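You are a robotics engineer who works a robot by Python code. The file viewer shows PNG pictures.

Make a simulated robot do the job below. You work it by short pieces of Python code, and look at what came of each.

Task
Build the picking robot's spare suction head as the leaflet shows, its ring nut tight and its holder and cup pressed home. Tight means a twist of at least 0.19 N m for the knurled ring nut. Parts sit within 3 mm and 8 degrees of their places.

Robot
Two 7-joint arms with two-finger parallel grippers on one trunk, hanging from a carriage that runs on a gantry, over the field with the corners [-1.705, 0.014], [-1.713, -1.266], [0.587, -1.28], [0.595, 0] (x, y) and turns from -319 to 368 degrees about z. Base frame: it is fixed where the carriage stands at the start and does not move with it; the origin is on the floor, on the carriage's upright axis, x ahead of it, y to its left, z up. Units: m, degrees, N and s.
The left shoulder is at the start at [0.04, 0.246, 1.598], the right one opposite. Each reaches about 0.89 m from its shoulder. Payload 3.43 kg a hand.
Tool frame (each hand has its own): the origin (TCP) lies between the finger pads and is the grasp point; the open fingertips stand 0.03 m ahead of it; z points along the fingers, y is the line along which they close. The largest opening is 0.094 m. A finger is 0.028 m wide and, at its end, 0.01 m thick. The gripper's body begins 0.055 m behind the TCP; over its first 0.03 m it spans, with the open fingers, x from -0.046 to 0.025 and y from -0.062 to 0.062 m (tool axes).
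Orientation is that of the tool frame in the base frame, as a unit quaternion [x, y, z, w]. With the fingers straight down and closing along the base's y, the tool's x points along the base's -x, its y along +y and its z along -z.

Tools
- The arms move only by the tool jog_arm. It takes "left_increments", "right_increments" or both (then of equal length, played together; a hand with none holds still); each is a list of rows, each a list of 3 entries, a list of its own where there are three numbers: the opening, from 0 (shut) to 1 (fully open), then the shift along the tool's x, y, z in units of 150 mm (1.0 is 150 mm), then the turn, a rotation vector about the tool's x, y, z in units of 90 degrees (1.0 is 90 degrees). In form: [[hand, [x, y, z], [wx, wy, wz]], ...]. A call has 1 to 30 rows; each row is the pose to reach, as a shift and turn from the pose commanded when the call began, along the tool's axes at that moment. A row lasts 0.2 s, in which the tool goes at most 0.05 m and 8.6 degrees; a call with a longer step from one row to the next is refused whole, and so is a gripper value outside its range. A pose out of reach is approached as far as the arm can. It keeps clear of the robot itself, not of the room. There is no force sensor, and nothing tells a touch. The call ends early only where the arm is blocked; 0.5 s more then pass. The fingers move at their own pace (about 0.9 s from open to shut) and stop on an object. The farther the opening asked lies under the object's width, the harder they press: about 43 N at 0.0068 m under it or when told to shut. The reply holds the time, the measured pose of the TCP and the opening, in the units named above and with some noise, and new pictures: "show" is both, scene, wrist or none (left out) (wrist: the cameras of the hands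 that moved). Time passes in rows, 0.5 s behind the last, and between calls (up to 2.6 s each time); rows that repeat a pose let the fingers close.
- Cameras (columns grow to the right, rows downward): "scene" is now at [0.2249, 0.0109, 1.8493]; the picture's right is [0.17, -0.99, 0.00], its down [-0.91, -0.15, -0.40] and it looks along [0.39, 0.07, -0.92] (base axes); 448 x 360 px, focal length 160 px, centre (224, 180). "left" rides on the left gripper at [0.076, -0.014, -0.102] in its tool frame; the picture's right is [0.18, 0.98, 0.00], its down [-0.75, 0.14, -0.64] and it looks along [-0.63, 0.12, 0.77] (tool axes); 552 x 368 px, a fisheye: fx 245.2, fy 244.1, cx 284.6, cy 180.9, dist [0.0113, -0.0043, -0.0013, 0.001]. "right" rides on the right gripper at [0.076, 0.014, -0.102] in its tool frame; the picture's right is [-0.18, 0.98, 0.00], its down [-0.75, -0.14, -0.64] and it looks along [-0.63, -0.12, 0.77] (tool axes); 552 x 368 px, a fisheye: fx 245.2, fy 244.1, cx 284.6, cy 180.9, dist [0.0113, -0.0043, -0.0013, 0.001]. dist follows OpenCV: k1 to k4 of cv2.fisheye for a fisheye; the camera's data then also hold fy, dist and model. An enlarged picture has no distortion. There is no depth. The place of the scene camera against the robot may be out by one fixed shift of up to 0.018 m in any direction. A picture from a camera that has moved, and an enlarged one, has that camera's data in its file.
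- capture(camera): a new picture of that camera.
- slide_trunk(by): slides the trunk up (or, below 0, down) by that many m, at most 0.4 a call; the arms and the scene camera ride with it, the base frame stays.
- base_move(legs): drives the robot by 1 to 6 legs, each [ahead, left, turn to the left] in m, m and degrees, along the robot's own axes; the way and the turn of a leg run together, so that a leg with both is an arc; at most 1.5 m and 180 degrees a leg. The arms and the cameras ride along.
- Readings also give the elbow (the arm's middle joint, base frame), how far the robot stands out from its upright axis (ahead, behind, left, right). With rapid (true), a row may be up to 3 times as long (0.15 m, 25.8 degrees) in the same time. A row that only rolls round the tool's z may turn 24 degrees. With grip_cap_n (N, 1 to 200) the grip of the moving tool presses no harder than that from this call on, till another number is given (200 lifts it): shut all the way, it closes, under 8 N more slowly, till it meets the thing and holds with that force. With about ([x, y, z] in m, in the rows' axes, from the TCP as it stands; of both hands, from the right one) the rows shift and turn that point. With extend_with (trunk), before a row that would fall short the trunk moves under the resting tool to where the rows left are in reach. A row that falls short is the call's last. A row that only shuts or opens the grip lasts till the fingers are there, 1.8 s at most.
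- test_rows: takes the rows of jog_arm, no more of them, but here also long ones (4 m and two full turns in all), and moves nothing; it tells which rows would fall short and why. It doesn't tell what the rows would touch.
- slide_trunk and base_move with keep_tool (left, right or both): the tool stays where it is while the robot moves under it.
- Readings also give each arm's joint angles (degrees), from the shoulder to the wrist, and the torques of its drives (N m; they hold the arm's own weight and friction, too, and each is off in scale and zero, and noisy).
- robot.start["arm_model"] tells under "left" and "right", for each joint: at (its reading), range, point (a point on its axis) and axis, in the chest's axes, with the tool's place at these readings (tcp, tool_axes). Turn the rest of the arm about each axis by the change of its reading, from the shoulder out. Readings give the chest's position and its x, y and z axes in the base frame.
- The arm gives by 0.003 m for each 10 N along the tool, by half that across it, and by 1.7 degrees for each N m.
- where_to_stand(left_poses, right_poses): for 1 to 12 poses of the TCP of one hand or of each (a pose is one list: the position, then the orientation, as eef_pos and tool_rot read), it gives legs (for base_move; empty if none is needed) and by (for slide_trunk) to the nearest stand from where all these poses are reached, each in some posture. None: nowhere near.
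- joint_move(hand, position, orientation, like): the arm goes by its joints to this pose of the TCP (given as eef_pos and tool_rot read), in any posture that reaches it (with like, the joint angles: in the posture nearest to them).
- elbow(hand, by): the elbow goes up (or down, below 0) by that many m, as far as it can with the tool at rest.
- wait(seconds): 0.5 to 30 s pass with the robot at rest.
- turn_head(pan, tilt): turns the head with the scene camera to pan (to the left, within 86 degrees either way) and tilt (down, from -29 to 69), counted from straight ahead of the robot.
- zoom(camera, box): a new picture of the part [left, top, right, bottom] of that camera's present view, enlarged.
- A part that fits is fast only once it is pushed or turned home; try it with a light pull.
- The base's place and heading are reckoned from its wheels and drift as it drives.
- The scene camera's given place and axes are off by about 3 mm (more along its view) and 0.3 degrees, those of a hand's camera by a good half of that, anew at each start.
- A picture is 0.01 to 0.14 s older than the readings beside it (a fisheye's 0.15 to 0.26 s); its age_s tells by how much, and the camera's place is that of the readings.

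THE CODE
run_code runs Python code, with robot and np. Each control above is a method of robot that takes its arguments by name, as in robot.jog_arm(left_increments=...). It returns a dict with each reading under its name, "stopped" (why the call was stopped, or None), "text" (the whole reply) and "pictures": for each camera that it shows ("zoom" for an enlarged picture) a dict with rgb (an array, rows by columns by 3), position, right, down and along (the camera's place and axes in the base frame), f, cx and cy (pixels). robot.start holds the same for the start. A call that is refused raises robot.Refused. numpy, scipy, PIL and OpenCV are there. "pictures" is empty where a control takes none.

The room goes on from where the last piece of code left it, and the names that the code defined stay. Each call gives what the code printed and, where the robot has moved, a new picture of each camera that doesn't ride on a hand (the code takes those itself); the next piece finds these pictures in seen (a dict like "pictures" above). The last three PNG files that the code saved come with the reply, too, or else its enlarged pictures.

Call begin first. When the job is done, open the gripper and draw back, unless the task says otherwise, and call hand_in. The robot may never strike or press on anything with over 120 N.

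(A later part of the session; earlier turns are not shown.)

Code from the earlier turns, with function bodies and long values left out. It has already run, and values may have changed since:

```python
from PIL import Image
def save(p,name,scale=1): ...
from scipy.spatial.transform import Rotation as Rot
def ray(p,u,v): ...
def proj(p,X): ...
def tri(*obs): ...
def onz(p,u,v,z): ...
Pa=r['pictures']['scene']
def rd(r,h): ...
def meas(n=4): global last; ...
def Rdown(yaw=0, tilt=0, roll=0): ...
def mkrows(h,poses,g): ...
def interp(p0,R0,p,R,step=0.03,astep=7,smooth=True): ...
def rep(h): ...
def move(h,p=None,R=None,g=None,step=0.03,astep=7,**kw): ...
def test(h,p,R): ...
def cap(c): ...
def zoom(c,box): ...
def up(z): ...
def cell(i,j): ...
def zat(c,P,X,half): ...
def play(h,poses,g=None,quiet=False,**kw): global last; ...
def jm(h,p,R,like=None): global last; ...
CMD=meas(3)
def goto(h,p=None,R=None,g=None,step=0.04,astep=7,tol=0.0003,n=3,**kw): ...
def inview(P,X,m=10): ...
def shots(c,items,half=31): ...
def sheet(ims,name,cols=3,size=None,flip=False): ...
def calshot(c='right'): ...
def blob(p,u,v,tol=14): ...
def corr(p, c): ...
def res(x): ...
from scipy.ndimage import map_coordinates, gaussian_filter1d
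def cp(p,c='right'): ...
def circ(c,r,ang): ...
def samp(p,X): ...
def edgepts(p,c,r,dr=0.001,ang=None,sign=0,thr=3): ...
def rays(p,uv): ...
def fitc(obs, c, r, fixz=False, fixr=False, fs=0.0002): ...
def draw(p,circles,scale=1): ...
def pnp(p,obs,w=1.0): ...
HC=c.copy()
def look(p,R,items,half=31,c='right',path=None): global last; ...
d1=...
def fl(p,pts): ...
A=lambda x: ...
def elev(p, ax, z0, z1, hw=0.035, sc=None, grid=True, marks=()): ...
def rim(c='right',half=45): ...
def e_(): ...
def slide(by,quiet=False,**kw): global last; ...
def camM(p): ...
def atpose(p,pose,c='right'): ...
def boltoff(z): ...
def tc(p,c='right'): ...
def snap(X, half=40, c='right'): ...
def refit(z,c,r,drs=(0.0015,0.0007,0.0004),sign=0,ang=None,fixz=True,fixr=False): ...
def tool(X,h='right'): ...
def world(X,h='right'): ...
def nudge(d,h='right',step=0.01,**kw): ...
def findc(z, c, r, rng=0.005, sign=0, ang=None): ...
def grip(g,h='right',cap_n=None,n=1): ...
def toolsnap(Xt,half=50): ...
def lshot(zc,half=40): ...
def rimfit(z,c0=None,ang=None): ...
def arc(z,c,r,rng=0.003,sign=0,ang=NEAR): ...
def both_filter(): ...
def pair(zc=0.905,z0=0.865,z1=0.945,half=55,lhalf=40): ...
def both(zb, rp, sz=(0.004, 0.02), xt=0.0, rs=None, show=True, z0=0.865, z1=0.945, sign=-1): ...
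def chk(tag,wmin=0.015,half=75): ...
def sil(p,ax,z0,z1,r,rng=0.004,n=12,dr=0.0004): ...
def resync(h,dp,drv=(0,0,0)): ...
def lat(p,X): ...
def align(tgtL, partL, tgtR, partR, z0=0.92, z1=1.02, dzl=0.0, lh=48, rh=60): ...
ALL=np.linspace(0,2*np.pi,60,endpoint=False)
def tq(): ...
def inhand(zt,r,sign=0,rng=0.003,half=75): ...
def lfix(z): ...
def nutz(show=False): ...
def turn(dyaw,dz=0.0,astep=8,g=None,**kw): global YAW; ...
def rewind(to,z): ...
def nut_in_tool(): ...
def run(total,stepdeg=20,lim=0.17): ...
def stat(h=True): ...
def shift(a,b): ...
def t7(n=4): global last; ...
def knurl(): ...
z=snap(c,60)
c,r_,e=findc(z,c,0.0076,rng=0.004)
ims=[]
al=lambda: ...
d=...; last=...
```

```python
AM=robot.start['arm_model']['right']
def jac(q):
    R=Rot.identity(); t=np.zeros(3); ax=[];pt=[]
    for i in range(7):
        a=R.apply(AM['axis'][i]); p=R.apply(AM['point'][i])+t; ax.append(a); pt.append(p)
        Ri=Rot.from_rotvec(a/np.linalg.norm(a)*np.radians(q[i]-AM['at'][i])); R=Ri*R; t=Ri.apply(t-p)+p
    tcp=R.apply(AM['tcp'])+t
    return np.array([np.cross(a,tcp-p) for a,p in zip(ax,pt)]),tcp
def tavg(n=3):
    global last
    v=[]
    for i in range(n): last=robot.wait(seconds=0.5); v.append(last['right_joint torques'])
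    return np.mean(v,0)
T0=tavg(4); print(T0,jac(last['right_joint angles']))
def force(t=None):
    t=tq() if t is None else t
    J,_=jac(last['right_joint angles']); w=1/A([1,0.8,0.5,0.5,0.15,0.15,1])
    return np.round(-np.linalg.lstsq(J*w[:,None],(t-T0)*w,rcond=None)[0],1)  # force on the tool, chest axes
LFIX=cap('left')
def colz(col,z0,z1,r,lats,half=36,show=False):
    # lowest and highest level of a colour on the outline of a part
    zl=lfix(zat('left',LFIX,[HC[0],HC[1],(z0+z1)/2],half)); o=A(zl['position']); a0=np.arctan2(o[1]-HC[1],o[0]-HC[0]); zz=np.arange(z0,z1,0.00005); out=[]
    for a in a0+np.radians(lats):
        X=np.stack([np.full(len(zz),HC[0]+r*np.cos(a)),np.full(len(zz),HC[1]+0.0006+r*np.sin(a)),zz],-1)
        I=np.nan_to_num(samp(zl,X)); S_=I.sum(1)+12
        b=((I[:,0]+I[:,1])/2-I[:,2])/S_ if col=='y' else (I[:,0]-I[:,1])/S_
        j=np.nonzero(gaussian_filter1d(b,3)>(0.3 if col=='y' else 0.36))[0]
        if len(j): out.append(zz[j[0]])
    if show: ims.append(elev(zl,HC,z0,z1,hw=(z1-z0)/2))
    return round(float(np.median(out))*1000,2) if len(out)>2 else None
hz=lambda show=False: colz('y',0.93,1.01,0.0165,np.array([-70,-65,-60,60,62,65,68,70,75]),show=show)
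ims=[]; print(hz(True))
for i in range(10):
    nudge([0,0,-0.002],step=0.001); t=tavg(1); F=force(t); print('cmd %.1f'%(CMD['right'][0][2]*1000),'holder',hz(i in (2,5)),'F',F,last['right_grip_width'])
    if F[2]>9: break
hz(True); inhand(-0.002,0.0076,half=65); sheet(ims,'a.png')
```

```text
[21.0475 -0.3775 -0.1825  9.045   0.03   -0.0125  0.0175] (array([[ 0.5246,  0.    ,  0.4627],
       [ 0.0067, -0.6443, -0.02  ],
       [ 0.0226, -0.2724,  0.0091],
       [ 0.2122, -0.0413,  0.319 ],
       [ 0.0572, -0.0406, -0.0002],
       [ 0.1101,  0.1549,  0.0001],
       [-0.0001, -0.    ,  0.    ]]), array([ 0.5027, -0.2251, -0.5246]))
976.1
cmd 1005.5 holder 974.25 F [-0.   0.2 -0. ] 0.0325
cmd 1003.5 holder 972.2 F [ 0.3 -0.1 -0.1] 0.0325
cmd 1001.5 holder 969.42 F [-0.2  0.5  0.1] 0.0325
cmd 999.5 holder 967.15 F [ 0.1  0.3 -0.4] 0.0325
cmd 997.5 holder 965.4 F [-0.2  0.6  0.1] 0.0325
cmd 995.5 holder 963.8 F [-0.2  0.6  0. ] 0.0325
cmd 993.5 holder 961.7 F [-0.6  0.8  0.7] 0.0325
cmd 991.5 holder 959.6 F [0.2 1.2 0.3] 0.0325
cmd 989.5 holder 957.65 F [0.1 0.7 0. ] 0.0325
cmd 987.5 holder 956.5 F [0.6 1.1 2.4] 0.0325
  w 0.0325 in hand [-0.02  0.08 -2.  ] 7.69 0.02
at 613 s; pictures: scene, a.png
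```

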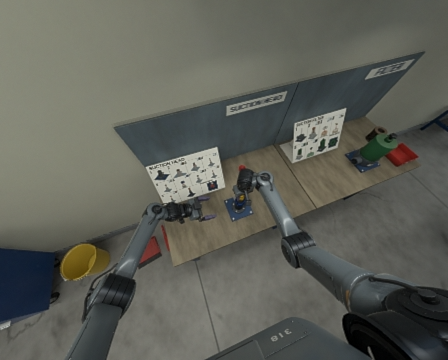

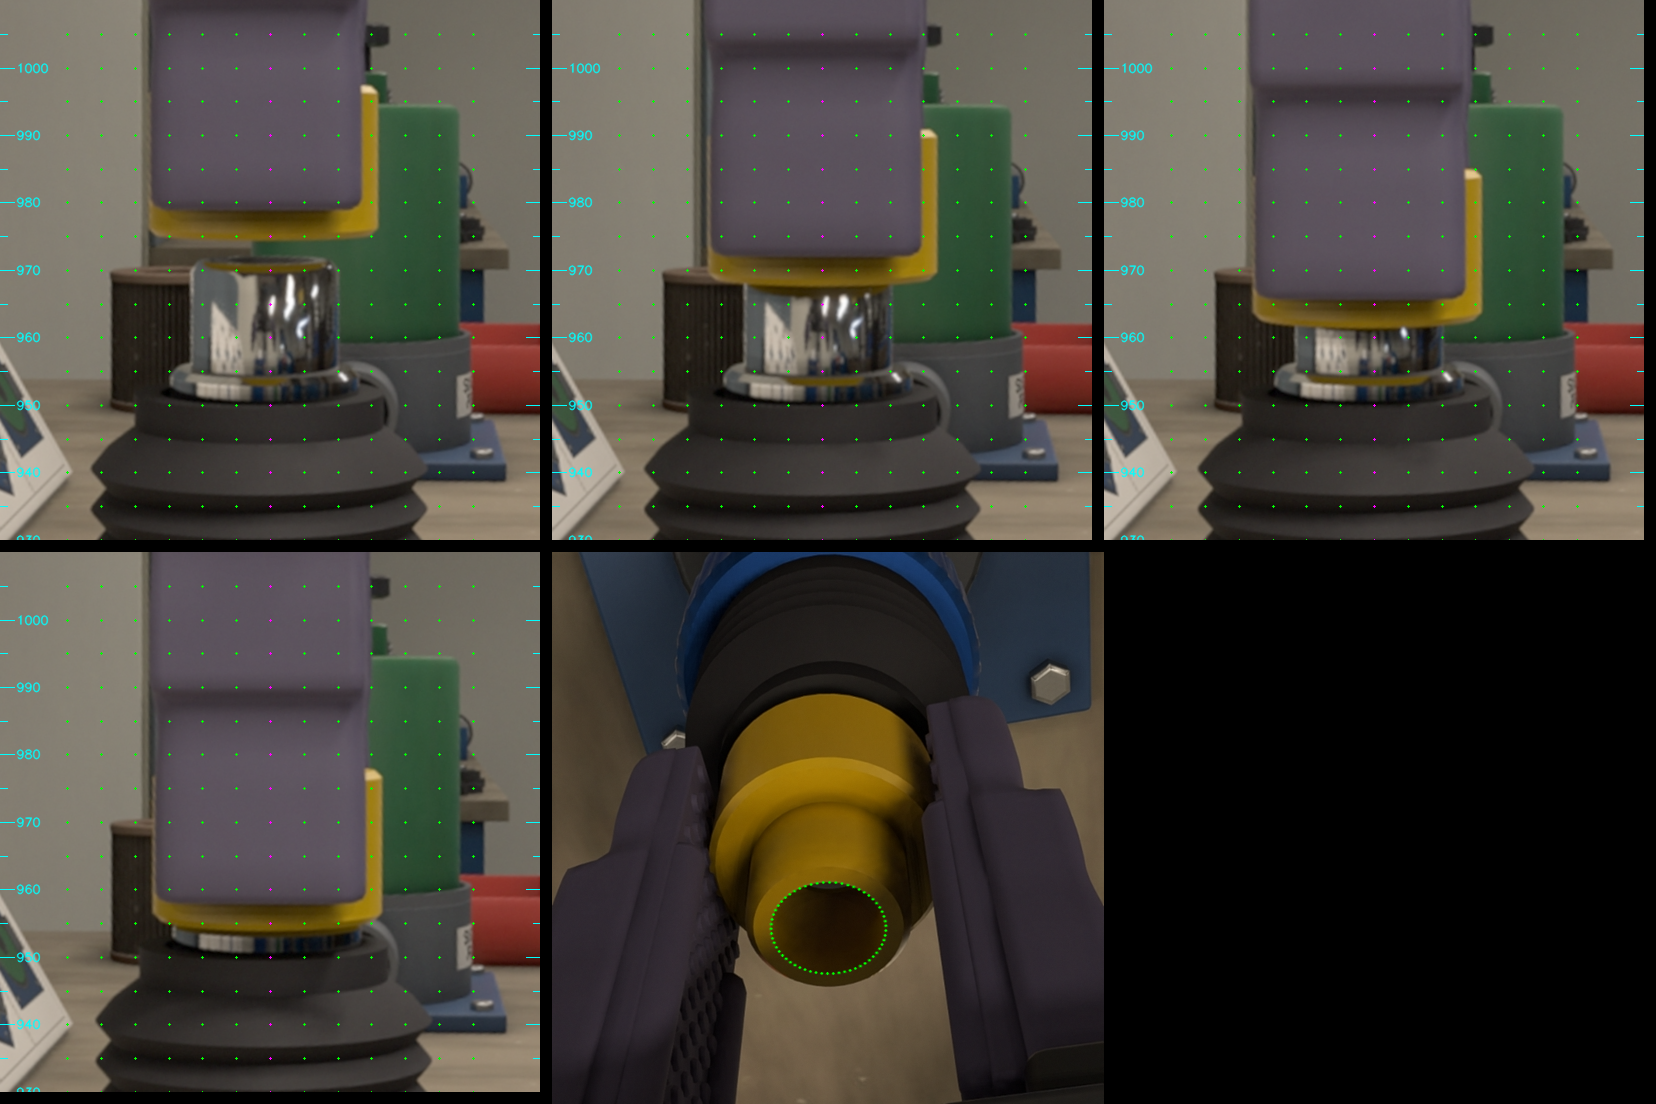

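```python
ims=[]
grip(0.0,cap_n=43)
for i in range(9):
    nudge([0,0,-0.0012],step=0.0006); t=tavg(1); F=force(t); print('cmd %.1f'%(CMD['right'][0][2]*1000),'read',rd(last,'right')[0],'holder',hz(i in (1,4)),'F',F,last['right_grip_width'])
    if F[2]>24: break
hz(True); inhand(-0.002,0.0076,half=65,rng=0.005); sheet(ims,'a.png',cols=2)
```

```text
grip 0.0323 t 613.2
cmd 986.3 read [0.8068 0.0467 0.9894] holder 956.4 F [-1.4  0.9  6.7] 0.0323
cmd 985.1 read [0.8068 0.0467 0.9894] holder 956.4 F [-1.5  1.   7.1] 0.0323
cmd 983.9 read [0.8072 0.0468 0.9894] holder 956.35 F [-1.2  1.6  9.3] 0.0323
cmd 982.7 read [0.8053 0.0489 0.9898] holder 956.4 F [-4.1  0.4 16.6] 0.0323
cmd 981.5 read [0.8056 0.0488 0.9898] holder 956.3 F [-3.5  1.2 18.7] 0.0323
cmd 980.3 read [0.8068 0.0486 0.9892] holder 956.35 F [-4.   1.3 21.2] 0.0323
cmd 979.1 read [0.807  0.049  0.9892] holder 956.35 F [-4.1  1.3 25.5] 0.0323
  w 0.0323 in hand [-0.2   0.04 -2.  ] 7.66 0.03
at 621 s; pictures: scene, a.png
```

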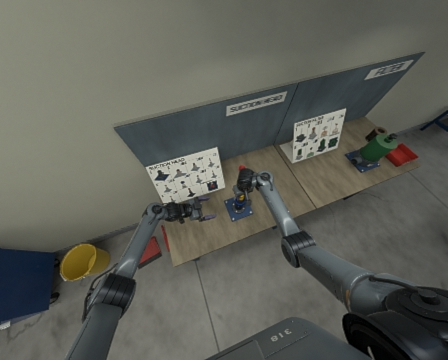

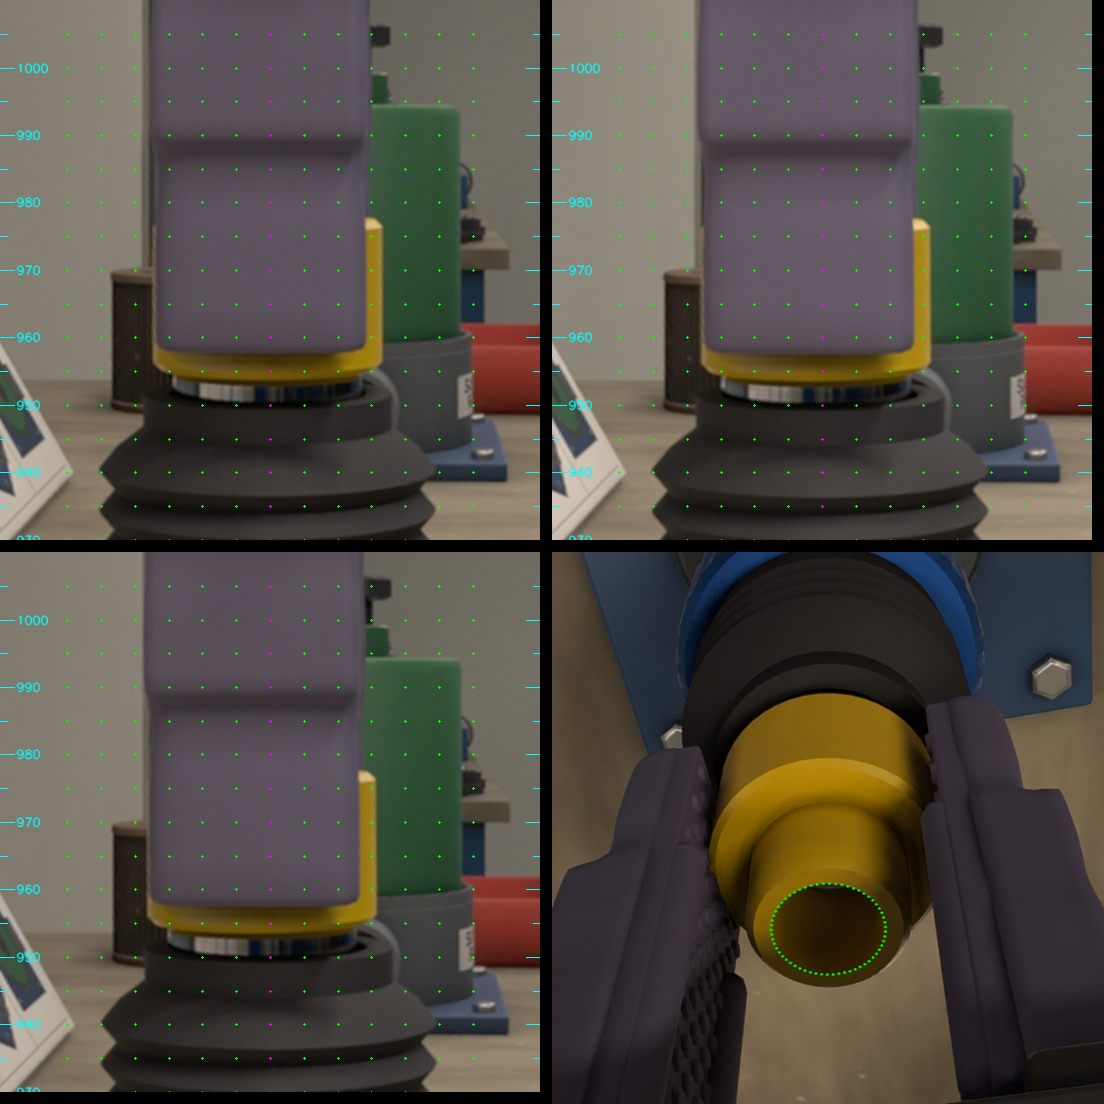

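```python
ims=[]
t=tavg(2); print(force(t))
move('right',[CMD['right'][0][0],CMD['right'][0][1],0.987],step=0.002,quiet=True); print(force(tavg(1)),hz())
for i in range(7):
    nudge([0,0,0.001],step=0.0005); t=tavg(1); F=force(t); h=hz(); print('cmd %.1f'%(CMD['right'][0][2]*1000),'holder',h,'F',F)
    if h>957.2: hz(True)
    if F[2]<-5 or h>960.5: break
sheet(ims[-3:],'a.png')
```

```text
[-4.8  1.5 26.9]
[-0.1  0.7  3.8] 956.15
cmd 988.0 holder 956.05 F [0.9 0.5 3.7]
cmd 989.0 holder 956.8 F [ 2.5  0.5 -0.5]
cmd 990.0 holder 957.7 F [ 0.7  1.  -1.9]
cmd 991.0 holder 957.75 F [ 1.3  1.1 -6.5]
at 628 s; pictures: scene, a.png
```

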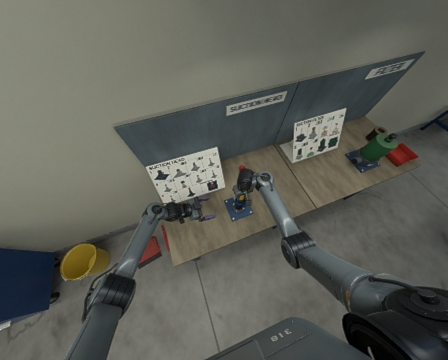

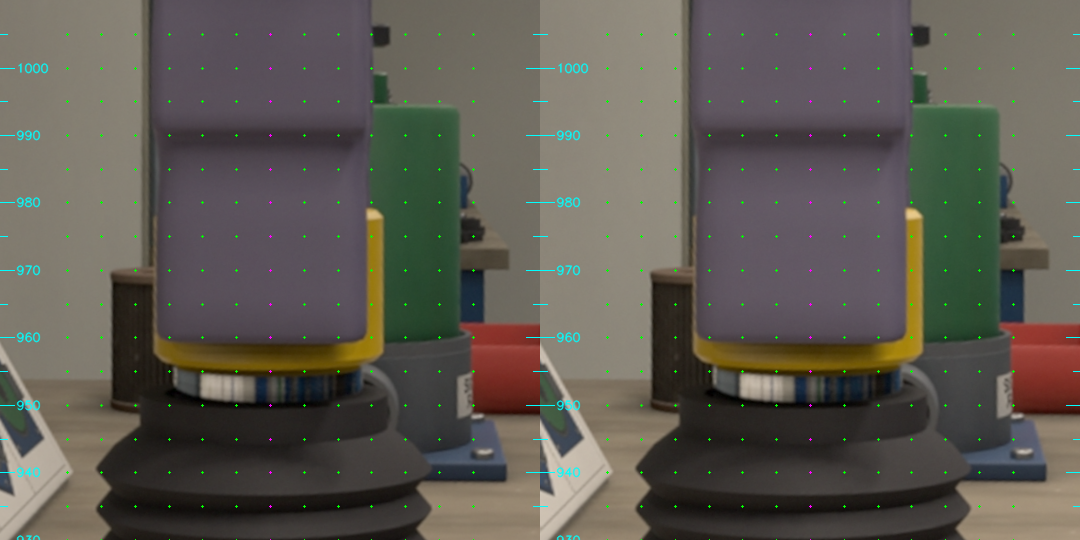

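```python
move('right',[CMD['right'][0][0],CMD['right'][0][1],0.9865],step=0.001,quiet=True); print(force(tavg(1)),hz())
grip(0.6,n=2); nudge([0,0,0.047],step=0.012); last=robot.wait(seconds=0.5); rep('right')
ims=pair(0.955,0.90,1.01,60,50)
move('right',[0.90,0.07,1.034],Rdown(0),step=0.025); move('right',[0.95,0.10,1.0],Rdown(0),step=0.03)
CU=A([0.94,0.30,0.83])
z=snap(CU,35); ims.append(z); ims.append(cap('right'))
print(robot.where_to_stand(right_poses=[[0.94,0.30,0.82]+Rdown().as_quat().tolist(),[0.94,0.30,0.9]+Rdown().as_quat().tolist()])['text'])
sheet(ims,'a.png',cols=2)
```

```text
[0.7 0.7 2.9] 956.55
grip 0.0561 t 630.8
right t 632.5 pos [0.8042 0.0492 1.0342] err mm [ 1.6 -0.1  0.7] rot err [ 0.2  0.2 -0. ] w 0.0561 q [18.6, -4.2, 14.0, 76.8, -63.8, -99.0, 50.5]
right t 633.8 pos [0.9035 0.0688 1.0347] err mm [ 3.5 -1.2  0.7] rot err [-0.   0.3 -0. ] w 0.0561 q [24.4, 4.1, 21.1, 67.7, -66.9, -95.3, 44.8]
right t 634.9 pos [0.9523 0.0959 1.0004] err mm [ 2.3 -4.1  0.4] rot err [-0.   0.2 -0. ] w 0.0561 q [29.9, 15.2, 8.5, 51.4, -54.9, -79.1, 38.3]
legs: [[0.209, -0.0193, 0.0]]
by: -0.3
at 635 s; pictures: scene, a.png
```

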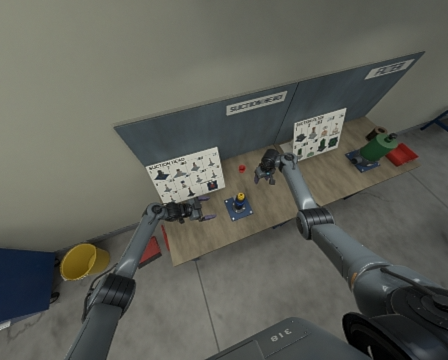

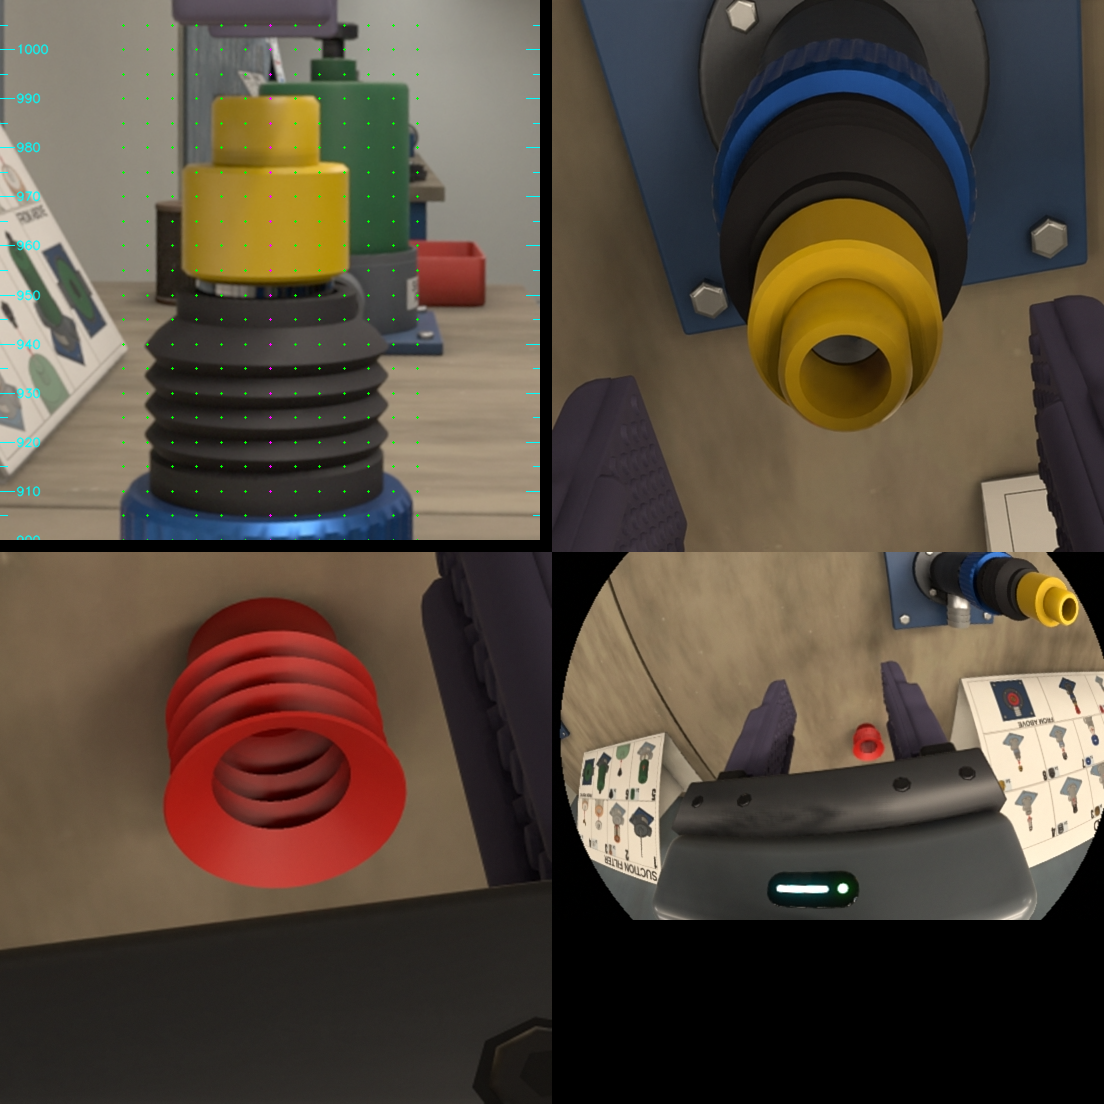

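```python
o=[(z,A([(164,254),(406,238),(290,159),(280,336)])),(cp(d1['cup']),fl(d1['cup'],[(179,230),(348,205),(290,197),(260,230)]))]
CU,RC,e=fitc(o,[0.94,0.30,0.83],0.024,fs=0.001); print(CU,RC,e)
sheet([elev(cp(d1['cup']),CU,0.77,0.85,hw=0.04),draw(z,[(CU,RC)])],'a.png')
print('head camera over chest at tilt 25:',A(Pa['position']))
def armpts(q,chest):
    R=Rot.identity(); t=np.zeros(3); pt=[]
    for i in range(7):
        a=R.apply(AM['axis'][i]); p=R.apply(AM['point'][i])+t; pt.append(p)
        Ri=Rot.from_rotvec(a/np.linalg.norm(a)*np.radians(q[i]-AM['at'][i])); R=Ri*R; t=Ri.apply(t-p)+p
    pt.append(R.apply(AM['tcp'])+t)
    return np.array(pt)@A(last['chest axes'])+chest
def clear():
    P=armpts(last['right_joint angles'],A(last['chest position'])); segs=np.concatenate([np.linspace(P[i],P[i+1],20) for i in (2,3,4,5,6)])
    ax=np.linspace([HC[0],HC[1],0.8],[HC[0],HC[1],0.992],30)
    return round(float(np.min(np.linalg.norm(segs[:,None]-ax[None],axis=2))),3),P[3]
print(armpts(last['right_joint angles'],A(last['chest position'])),last['right_elbow'],clear())
```

```text
[0.938  0.2957 0.8292] 0.025415158141853775 0.0008455921198672854
head camera over chest at tilt 25: [0.2619 0.037  1.9153]
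[[ 0.7443 -0.4141  1.5322]
 [ 0.8173 -0.4155  1.5322]
 [ 0.8448 -0.3672  1.4472]
 [ 0.9142 -0.2283  1.2652]
 [ 1.0009  0.0357  1.2032]
 [ 0.9534  0.096   1.1885]
 [ 0.9532  0.096   1.1335]
 [ 0.9527  0.0959  0.9985]] [0.9162, -0.2265, 1.2687] (0.155, array([ 0.9142, -0.2283,  1.2652]))
at 635 s; pictures: a.png
```

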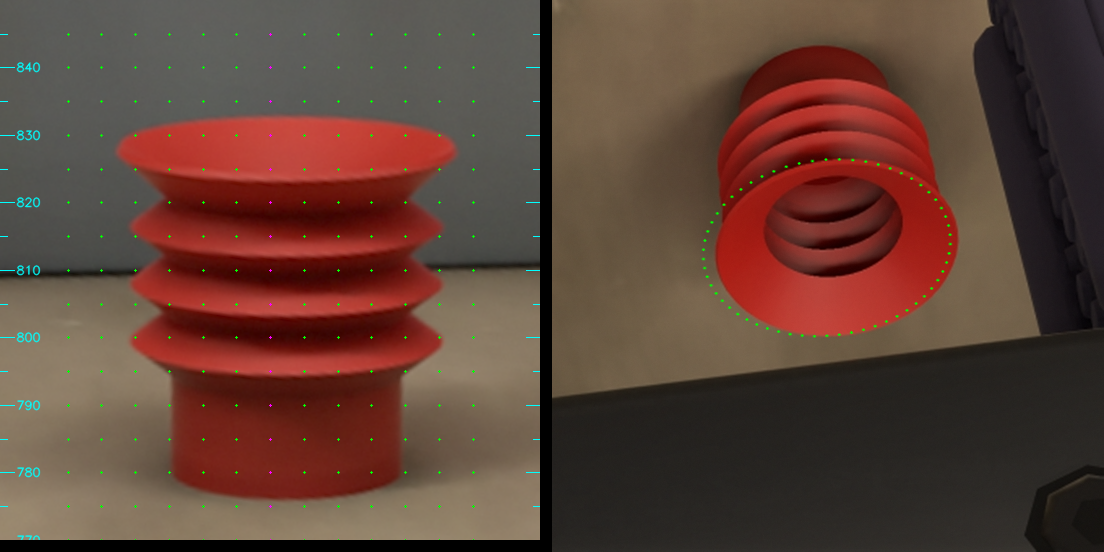

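```python
CMD['left']=rd(last,'left')
t=test('left',[0.24,-0.10,1.13],Rdown(-70,35)); print(t)
move('left',[0.50,0.02,1.08],Rdown(-85,45)); move('left',[0.24,-0.10,1.13],Rdown(-70,35))
move('right',[0.97,0.13,1.0],Rdown(0),step=0.03)
slide(-0.10); print(clear())
slide(-0.06,keep_tool='right'); print(clear())
slide(-0.05,keep_tool='right'); print(clear(),last['left_eef_pos'],last['left_elbow'],last['stands out'])
```

```text
every row is in reach
left t 636.5 pos [0.5012 0.0185 1.0781] err mm [ 1.2 -1.5 -1.9] rot err [ 0.  -0.1 -0. ] w 0.0942 q [26.3, 30.5, -38.1, 86.6, -65.7, -11.1, 23.2]
left t 639.0 pos [ 0.24   -0.0988  1.1267] err mm [ 0.   1.2 -3.3] rot err [ 0.  -0.2  0.3] w 0.0942 q [-22.6, 74.5, -2.2, 115.9, -50.8, 4.0, 36.8]
right t 639.9 pos [0.975  0.1275 1.0007] err mm [ 5.  -2.5  0.7] rot err [-0.   0.2 -0. ] w 0.0561 q [37.9, 17.7, 3.3, 38.5, -46.8, -73.4, 30.9]
slide -0.1 t 641.7 R [0.9742, 0.1265, 0.9008] chest [0.5704, -0.4492, 1.4329] [37.8, 17.7, 3.2, 38.8, -47.1, -73.3, 31.3]
(0.186, array([ 0.9263, -0.1939,  1.1975]))
slide -0.06 t 643.2 R [0.9724, 0.1269, 0.9012] chest [0.57, -0.4499, 1.3741] [37.4, 15.0, 14.4, 48.5, -60.7, -86.6, 39.2]
(0.185, array([ 0.9164, -0.195 ,  1.1342]))
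slide -0.05 t 644.7 R [0.9726, 0.1276, 0.9007] chest [0.571, -0.4505, 1.3239] [39.9, 9.4, 27.6, 54.3, -69.6, -101.2, 41.1]
(0.186, array([ 0.8921, -0.1826,  1.0871])) [0.2388, -0.0988, 0.9165] [-0.002, -0.4047, 1.2256] [0.64, 0.094, 0.649, 0.502]
at 645 s; pictures: scene
```

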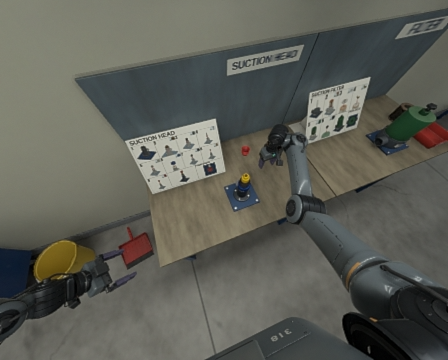

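```python
def basemove(leg):
    global last
    r=robot.base_move(legs=[leg]); last=r; print('stopped',r['stopped'],r['robot x, y, heading'],r['chest position'])
    for h in ('left','right'): CMD[h]=rd(r,h)
    return r
basemove([0.155,0,0]); print(clear())
last=robot.wait(seconds=0.5); CMD['right']=rd(last,'right'); rep('right')
print(test('right',[0.94,0.296,0.822],Rdown(0)))
move('right',[0.94,0.296,0.885],Rdown(0),step=0.015,g=0.78); last=robot.wait(seconds=0.8); print(clear())
z=snap(CU,60); c,r_,e=findc(z,[0.94,0.296,0.828],0.025,rng=0.008,sign=0); print(c,r_,e,tool(c)*1000)
Image.fromarray(draw(z,[(c,r_)])).save('a.png')
```

```text
stopped None [0.5692, -0.3002, 88.7] [0.572, -0.3003, 1.3241]
(0.148, array([ 0.8926, -0.0324,  1.0871]))
right t 647.1 pos [0.9768 0.2778 0.9005] err mm [0. 0. 0.] rot err [0. 0. 0.] w 0.0561 q [39.9, 9.3, 27.8, 54.4, -69.7, -101.4, 41.1]
every row is in reach
right t 648.1 pos [0.9398 0.2961 0.8857] err mm [-0.2  0.1  0.7] rot err [-0.2  0.2 -0. ] w 0.0731 q [40.7, 9.9, 17.8, 50.5, -63.2, -94.9, 42.3]
(0.144, array([ 0.8913, -0.0269,  1.0918]))
[0.9387 0.2924 0.828 ] 0.0247572522092796 9.254851948642742e-05 [ 3.5685  1.3323 57.    ]
at 649 s; pictures: scene, a.png
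```

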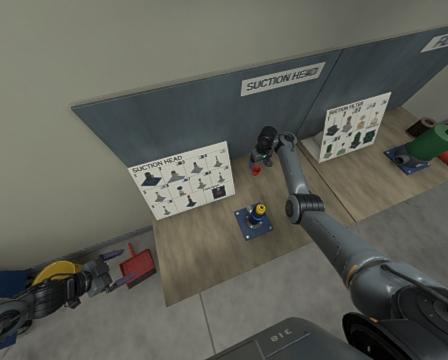

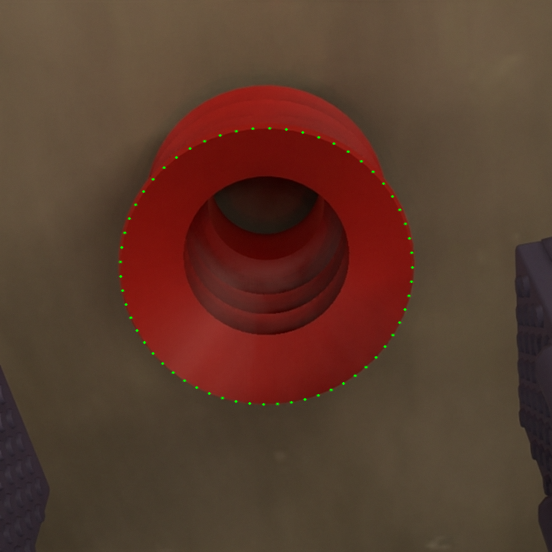

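```python
move('right',[c[0],c[1],0.8235],Rdown(0),step=0.008); last=robot.wait(seconds=0.8); print(clear())
for i in range(3):
    z=snap(c,80); c,r_,e=findc(z,c,0.0248,rng=0.005); print(c,r_,e,tool(c)*1000)
    if np.linalg.norm(tool(c)[:2])<0.0012: break
    d=c-CMD['right'][0]; nudge([d[0]*0.6,d[1]*0.6,0]); last=robot.wait(seconds=0.8)
ims=[draw(z,[(c,r_)])]
grip(0.0,cap_n=25,n=3); inhand(-0.0045,0.0248,half=85)
nudge([0,0,0.005],step=0.002); inhand(-0.0045,0.0248,half=85)
last=robot.wait(seconds=2); nudge([0,0,0.01],step=0.004); inhand(-0.0045,0.0248,half=85)
sheet(ims,'a.png',cols=2)
```

```text
right t 650.9 pos [0.9384 0.2921 0.8242] err mm [-0.3 -0.3  0.7] rot err [-0.1  0.1 -0.2] w 0.0731 q [38.8, 14.1, 5.2, 43.5, -52.0, -80.3, 37.6]
(0.148, array([ 0.9087, -0.0366,  1.0881]))
[0.9396 0.2955 0.828 ] 0.024819326402053775 0.0001409845094832267 [-3.0903 -0.9706 -4.5   ]
[0.9394 0.2949 0.828 ] 0.025135582712664122 3.613451179625485e-05 [-0.565  -0.1336 -4.5   ]
grip 0.0476 t 655.0
  w 0.0476 in hand [ 0.44 -0.05 -4.5 ] 25.05 0.07
  w 0.0476 in hand [-0.27  0.1  -4.5 ] 24.97 0.04
  w 0.0477 in hand [-0.09  0.06 -4.5 ] 25.09 0.09
at 659 s; pictures: scene, a.png
```

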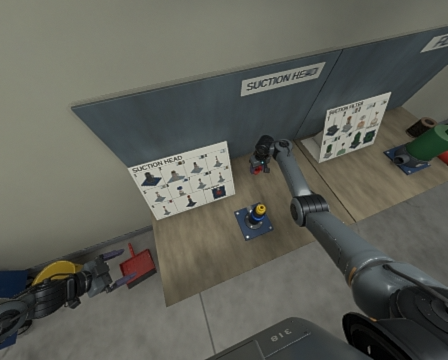

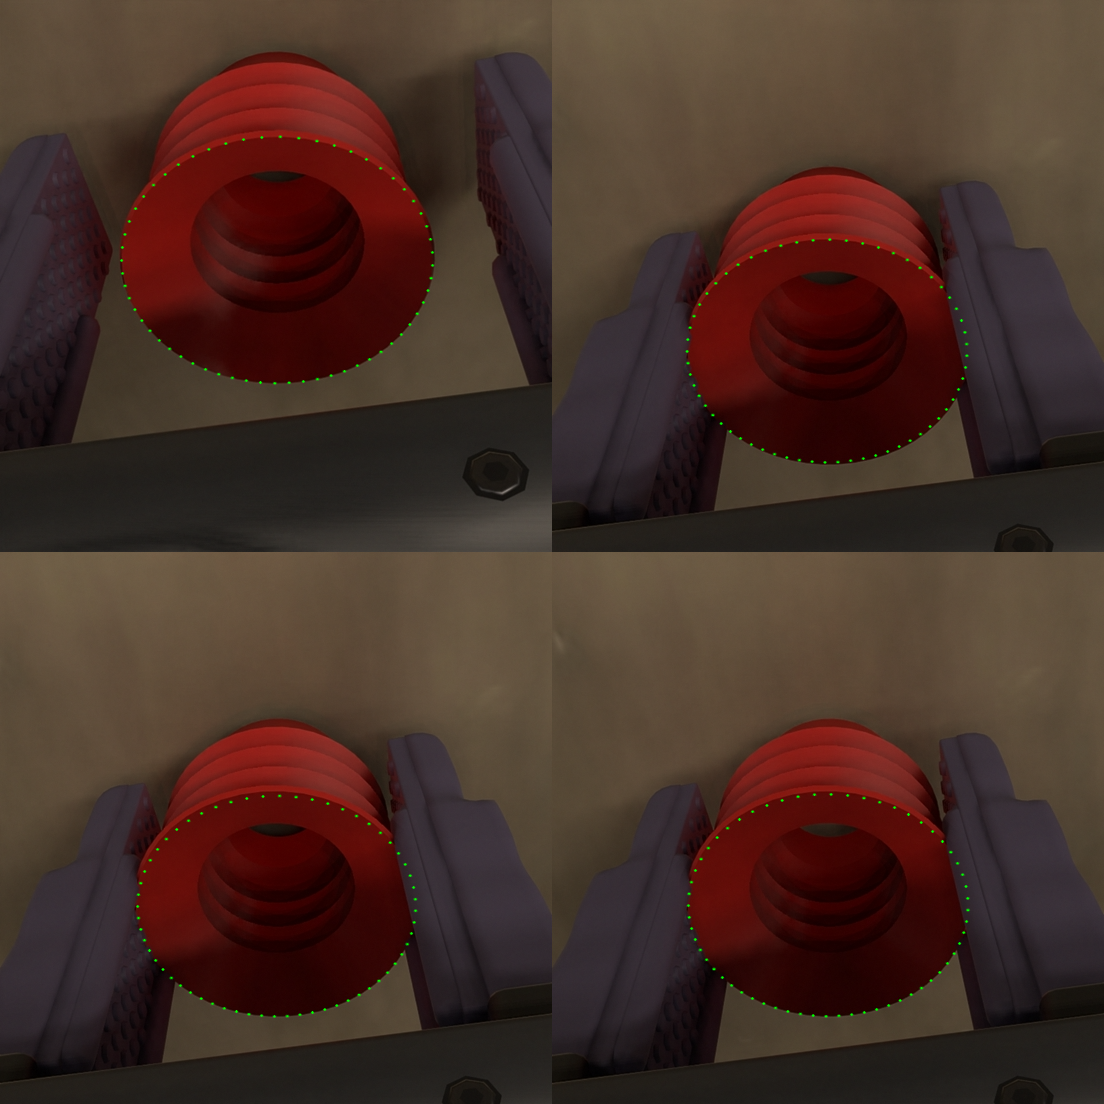

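```python
ims=[]; ref=toolsnap([0,0,0.02],85); ims.append(ref)
nudge([0.01,0,0.025],step=0.008); print(clear())
basemove([-0.165,0,0]); print(clear(),last['right_grip_width'])
last=robot.wait(seconds=0.5); CMD['right']=rd(last,'right'); CMD['left']=rd(last,'left')
ims.append(toolsnap([0,0,0.02],85))
for i in range(4): slide(0.045)
ims.append(toolsnap([0,0,0.02],85)); print(last['right_grip_width'])
sheet(ims,'a.png')
```

```text
(0.15, array([ 0.9036, -0.0331,  1.089 ]))
stopped None [0.5713, -0.4655, 88.8] [0.5696, -0.4677, 1.3232]
(0.159, array([ 0.9014, -0.2019,  1.0879])) 0.0477
slide 0.045 t 663.2 R [0.9438, 0.1278, 0.9067] chest [0.5693, -0.4646, 1.3679] [39.4, 12.3, 13.6, 48.6, -59.0, -89.2, 39.8]
slide 0.045 t 664.4 R [0.9454, 0.1274, 0.9526] chest [0.5687, -0.4654, 1.4123] [39.4, 12.3, 13.7, 48.6, -59.4, -89.3, 40.1]
slide 0.045 t 665.5 R [0.944, 0.128, 0.9985] chest [0.5694, -0.4658, 1.4591] [39.5, 12.5, 13.2, 48.1, -59.2, -88.8, 40.2]
slide 0.045 t 666.7 R [0.9453, 0.1283, 1.0427] chest [0.5693, -0.4646, 1.5012] [39.5, 12.2, 14.0, 48.6, -59.8, -89.7, 40.3]
0.0477
at 667 s; pictures: scene, a.png
```

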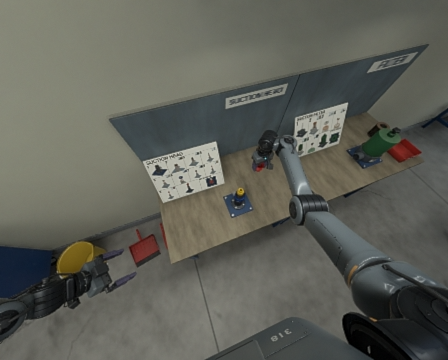

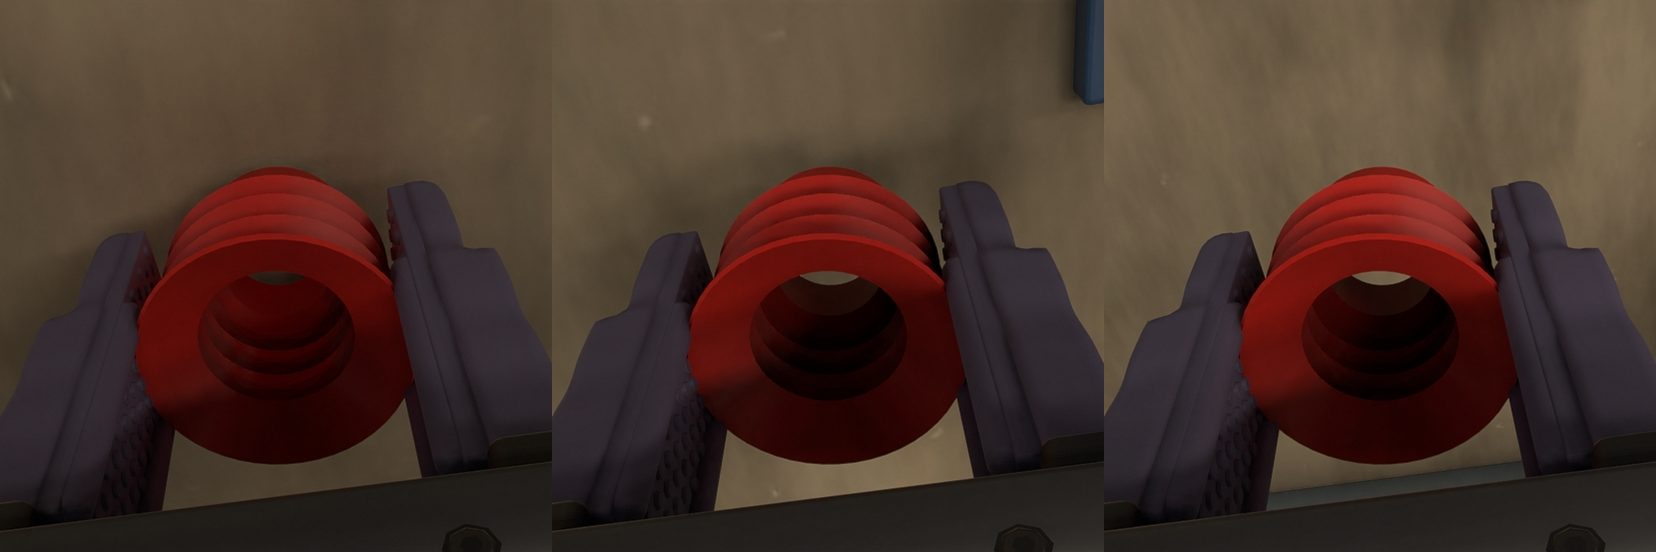

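```python
slide(0.02); slide(0.04,keep_tool='right')
CMD['left']=rd(last,'left')
move('left',[0.48,0.02,1.08],Rdown(-85,45))
t=test('left',[0.61,0.045,1.01],Rdown(-90,55)); print(t)
if 'every row' in t: move('left',[0.61,0.045,1.01],Rdown(-90,55))
t=test('right',[0.805,0.048,1.058],Rdown(0)); print(t)
move('right',[0.88,0.07,1.06],Rdown(0),step=0.015)
move('right',[0.805,0.048,1.058],Rdown(0),step=0.012); last=robot.wait(seconds=0.8)
ims=pair(0.99,0.94,1.05,75,50); sheet(ims,'a.png',cols=2)
```

```text
slide 0.02 t 667.6 R [0.9436, 0.1284, 1.0625] chest [0.5694, -0.466, 1.5226] [39.4, 12.3, 13.8, 48.6, -59.7, -89.5, 40.3]
slide 0.04 t 669.0 R [0.9437, 0.1288, 1.0625] chest [0.5689, -0.4647, 1.5637] [39.4, 14.9, 5.2, 42.3, -51.2, -79.5, 36.2]
left t 671.5 pos [0.4806 0.0213 1.0793] err mm [ 0.6  1.3 -0.7] rot err [0.1 0.3 0.1] w 0.0942 q [28.4, 29.9, -39.7, 77.6, -64.3, -7.7, 16.9]
every row is in reach
left t 672.9 pos [0.6101 0.046  1.0104] err mm [0.1 1.  0.4] rot err [ 0.1  0.3 -0.1] w 0.0942 q [40.3, 6.2, -51.2, 34.7, -56.2, 9.2, -3.4]
every row is in reach
right t 674.6 pos [0.8802 0.0683 1.0607] err mm [ 0.2 -1.7  0.7] rot err [ 0.  -0.  -0.2] w 0.0477 q [26.0, 4.9, 15.1, 64.7, -63.8, -92.5, 47.1]
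right t 676.5 pos [0.8048 0.0472 1.058 ] err mm [-0.2 -0.8  0. ] rot err [-0.1  0.1 -0.2] w 0.0477 q [20.8, -1.7, 11.1, 72.6, -62.4, -96.2, 51.5]
at 677 s; pictures: scene, a.png
```

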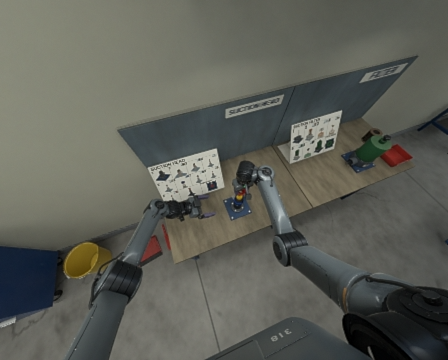

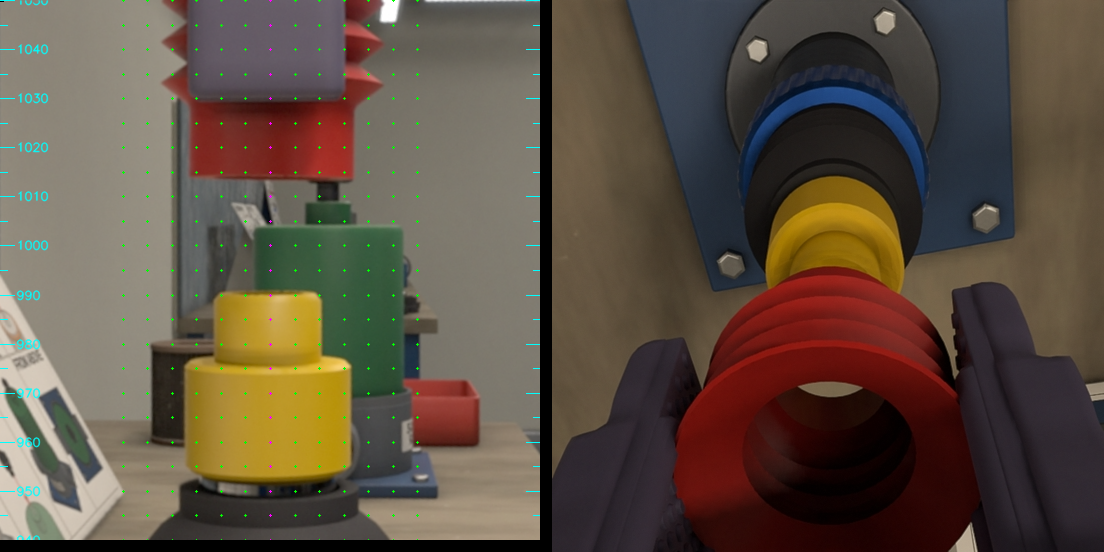

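```python
nudge([-0.0005,0.0005,-0.017],step=0.003); last=robot.wait(seconds=1)
al=lambda: align((0.958,0.974,0.0169),(0.034,0.042,0.0167),(0.956,0.0169,0,np.radians(np.linspace(-140,-40,41))),(0.0245,0.0228,0,np.radians(np.linspace(-135,-45,41))),dzl=-0.0005,z0=0.95,z1=1.03,lh=36,rh=70)
d=al()
```

```text
part-target mm [-0.92  0.75] | r 17.0 17.0 | right alone [-0.96  0.5 ] fit 0.03 0.04 | in tool [ 1.   0.3 24.5] | cmd [0.8045 0.0485 1.041 ]
at 680 s; pictures: scene, a.png
```

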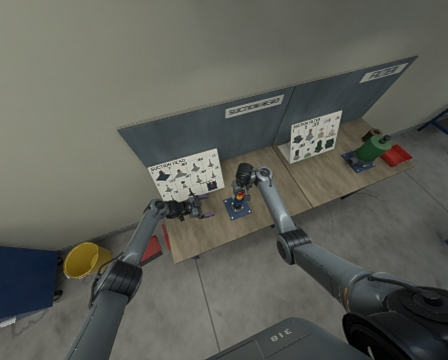

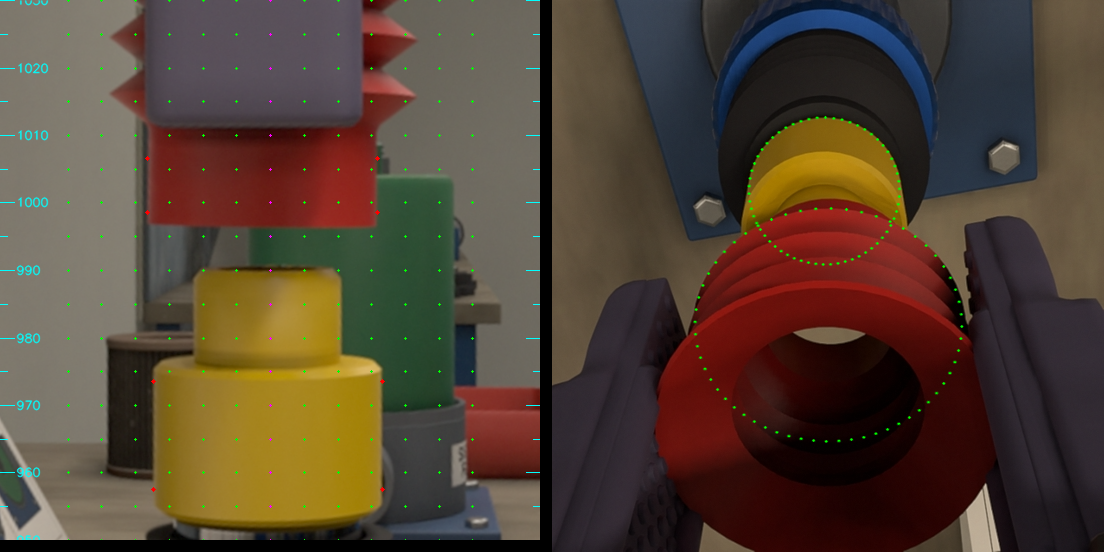

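```python
nudge([0.0005,-0.0005,-0.002],step=0.001); last=robot.wait(seconds=1); d=al()
nudge([-d[0]*0.4,-d[1]*0.5,-0.002],step=0.001); last=robot.wait(seconds=1); d=al()
```

```text
part-target mm [0.37 0.47] | r 17.0 17.1 | right alone [ 0.23 -0.21] fit 0.01 0.03 | in tool [ 1.   0.3 24.5] | cmd [0.805 0.048 1.039]
part-target mm [-0.33  0.43] | r 17.0 17.1 | right alone [-0.45 -0.24] fit 0.04 0.03 | in tool [ 1.   0.2 24.5] | cmd [0.8049 0.0478 1.037 ]
at 684 s; pictures: scene, a.png
```

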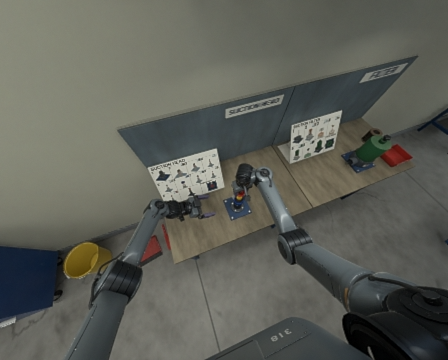

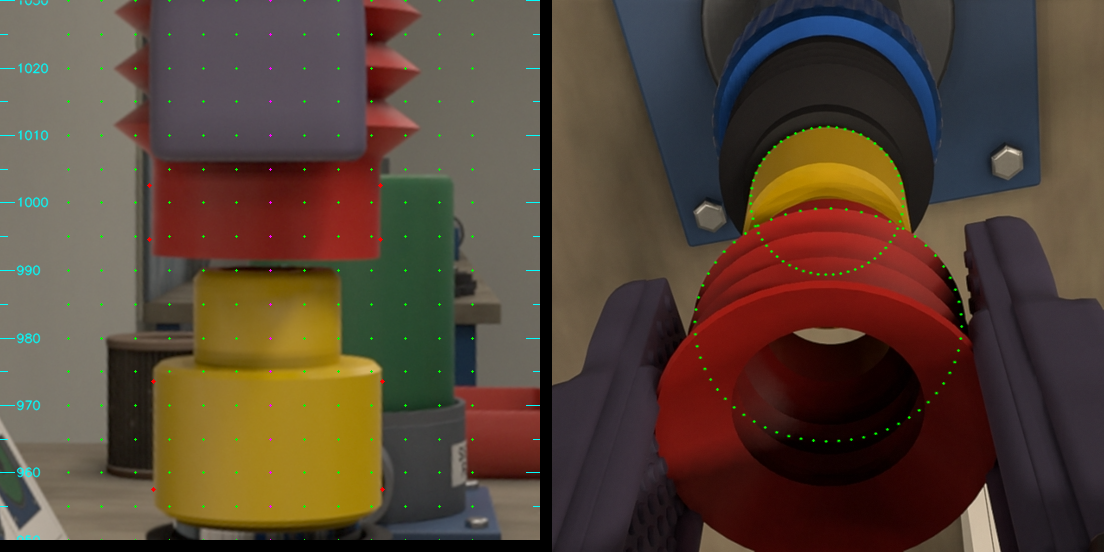

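```python
T0=tavg(4); LFIX=cap('left')
cz=lambda show=False: colz('r',0.95,1.03,0.0165,np.array([-55,-45,-30,-15,0,15,30,45,55]),show=show)
ims=[]; print(cz(True))
for i in range(11):
    nudge([0,0,-0.002],step=0.001); t=tavg(1); F=force(t); print('cmd %.1f'%(CMD['right'][0][2]*1000),'cup',cz(i in (2,5)),'F',F,last['right_grip_width'])
    if F[2]>4: break
cz(True); ims.append(toolsnap([0,0,0.02],85)); sheet(ims,'a.png')
```

```text
992.4
cmd 1035.0 cup 990.8 F [ 0.1 -0.  -0. ] 0.0477
cmd 1033.0 cup 988.35 F [ 0.2  0.  -0.3] 0.0477
cmd 1031.0 cup 986.7 F [-0.   0.   0.1] 0.0477
cmd 1029.0 cup 984.65 F [0.2 0.1 0. ] 0.0477
cmd 1027.0 cup 982.65 F [ 0.3  0.1 -0. ] 0.0477
cmd 1025.0 cup 980.7 F [-0.   0.4 -0. ] 0.0477
cmd 1023.0 cup 978.65 F [-0.1  0.4 -0. ] 0.0477
cmd 1021.0 cup 976.55 F [-1.6 -0.5  2. ] 0.0477
cmd 1019.0 cup 976.35 F [-1.8 -0.2  6.4] 0.0479
at 696 s; pictures: scene, a.png
```

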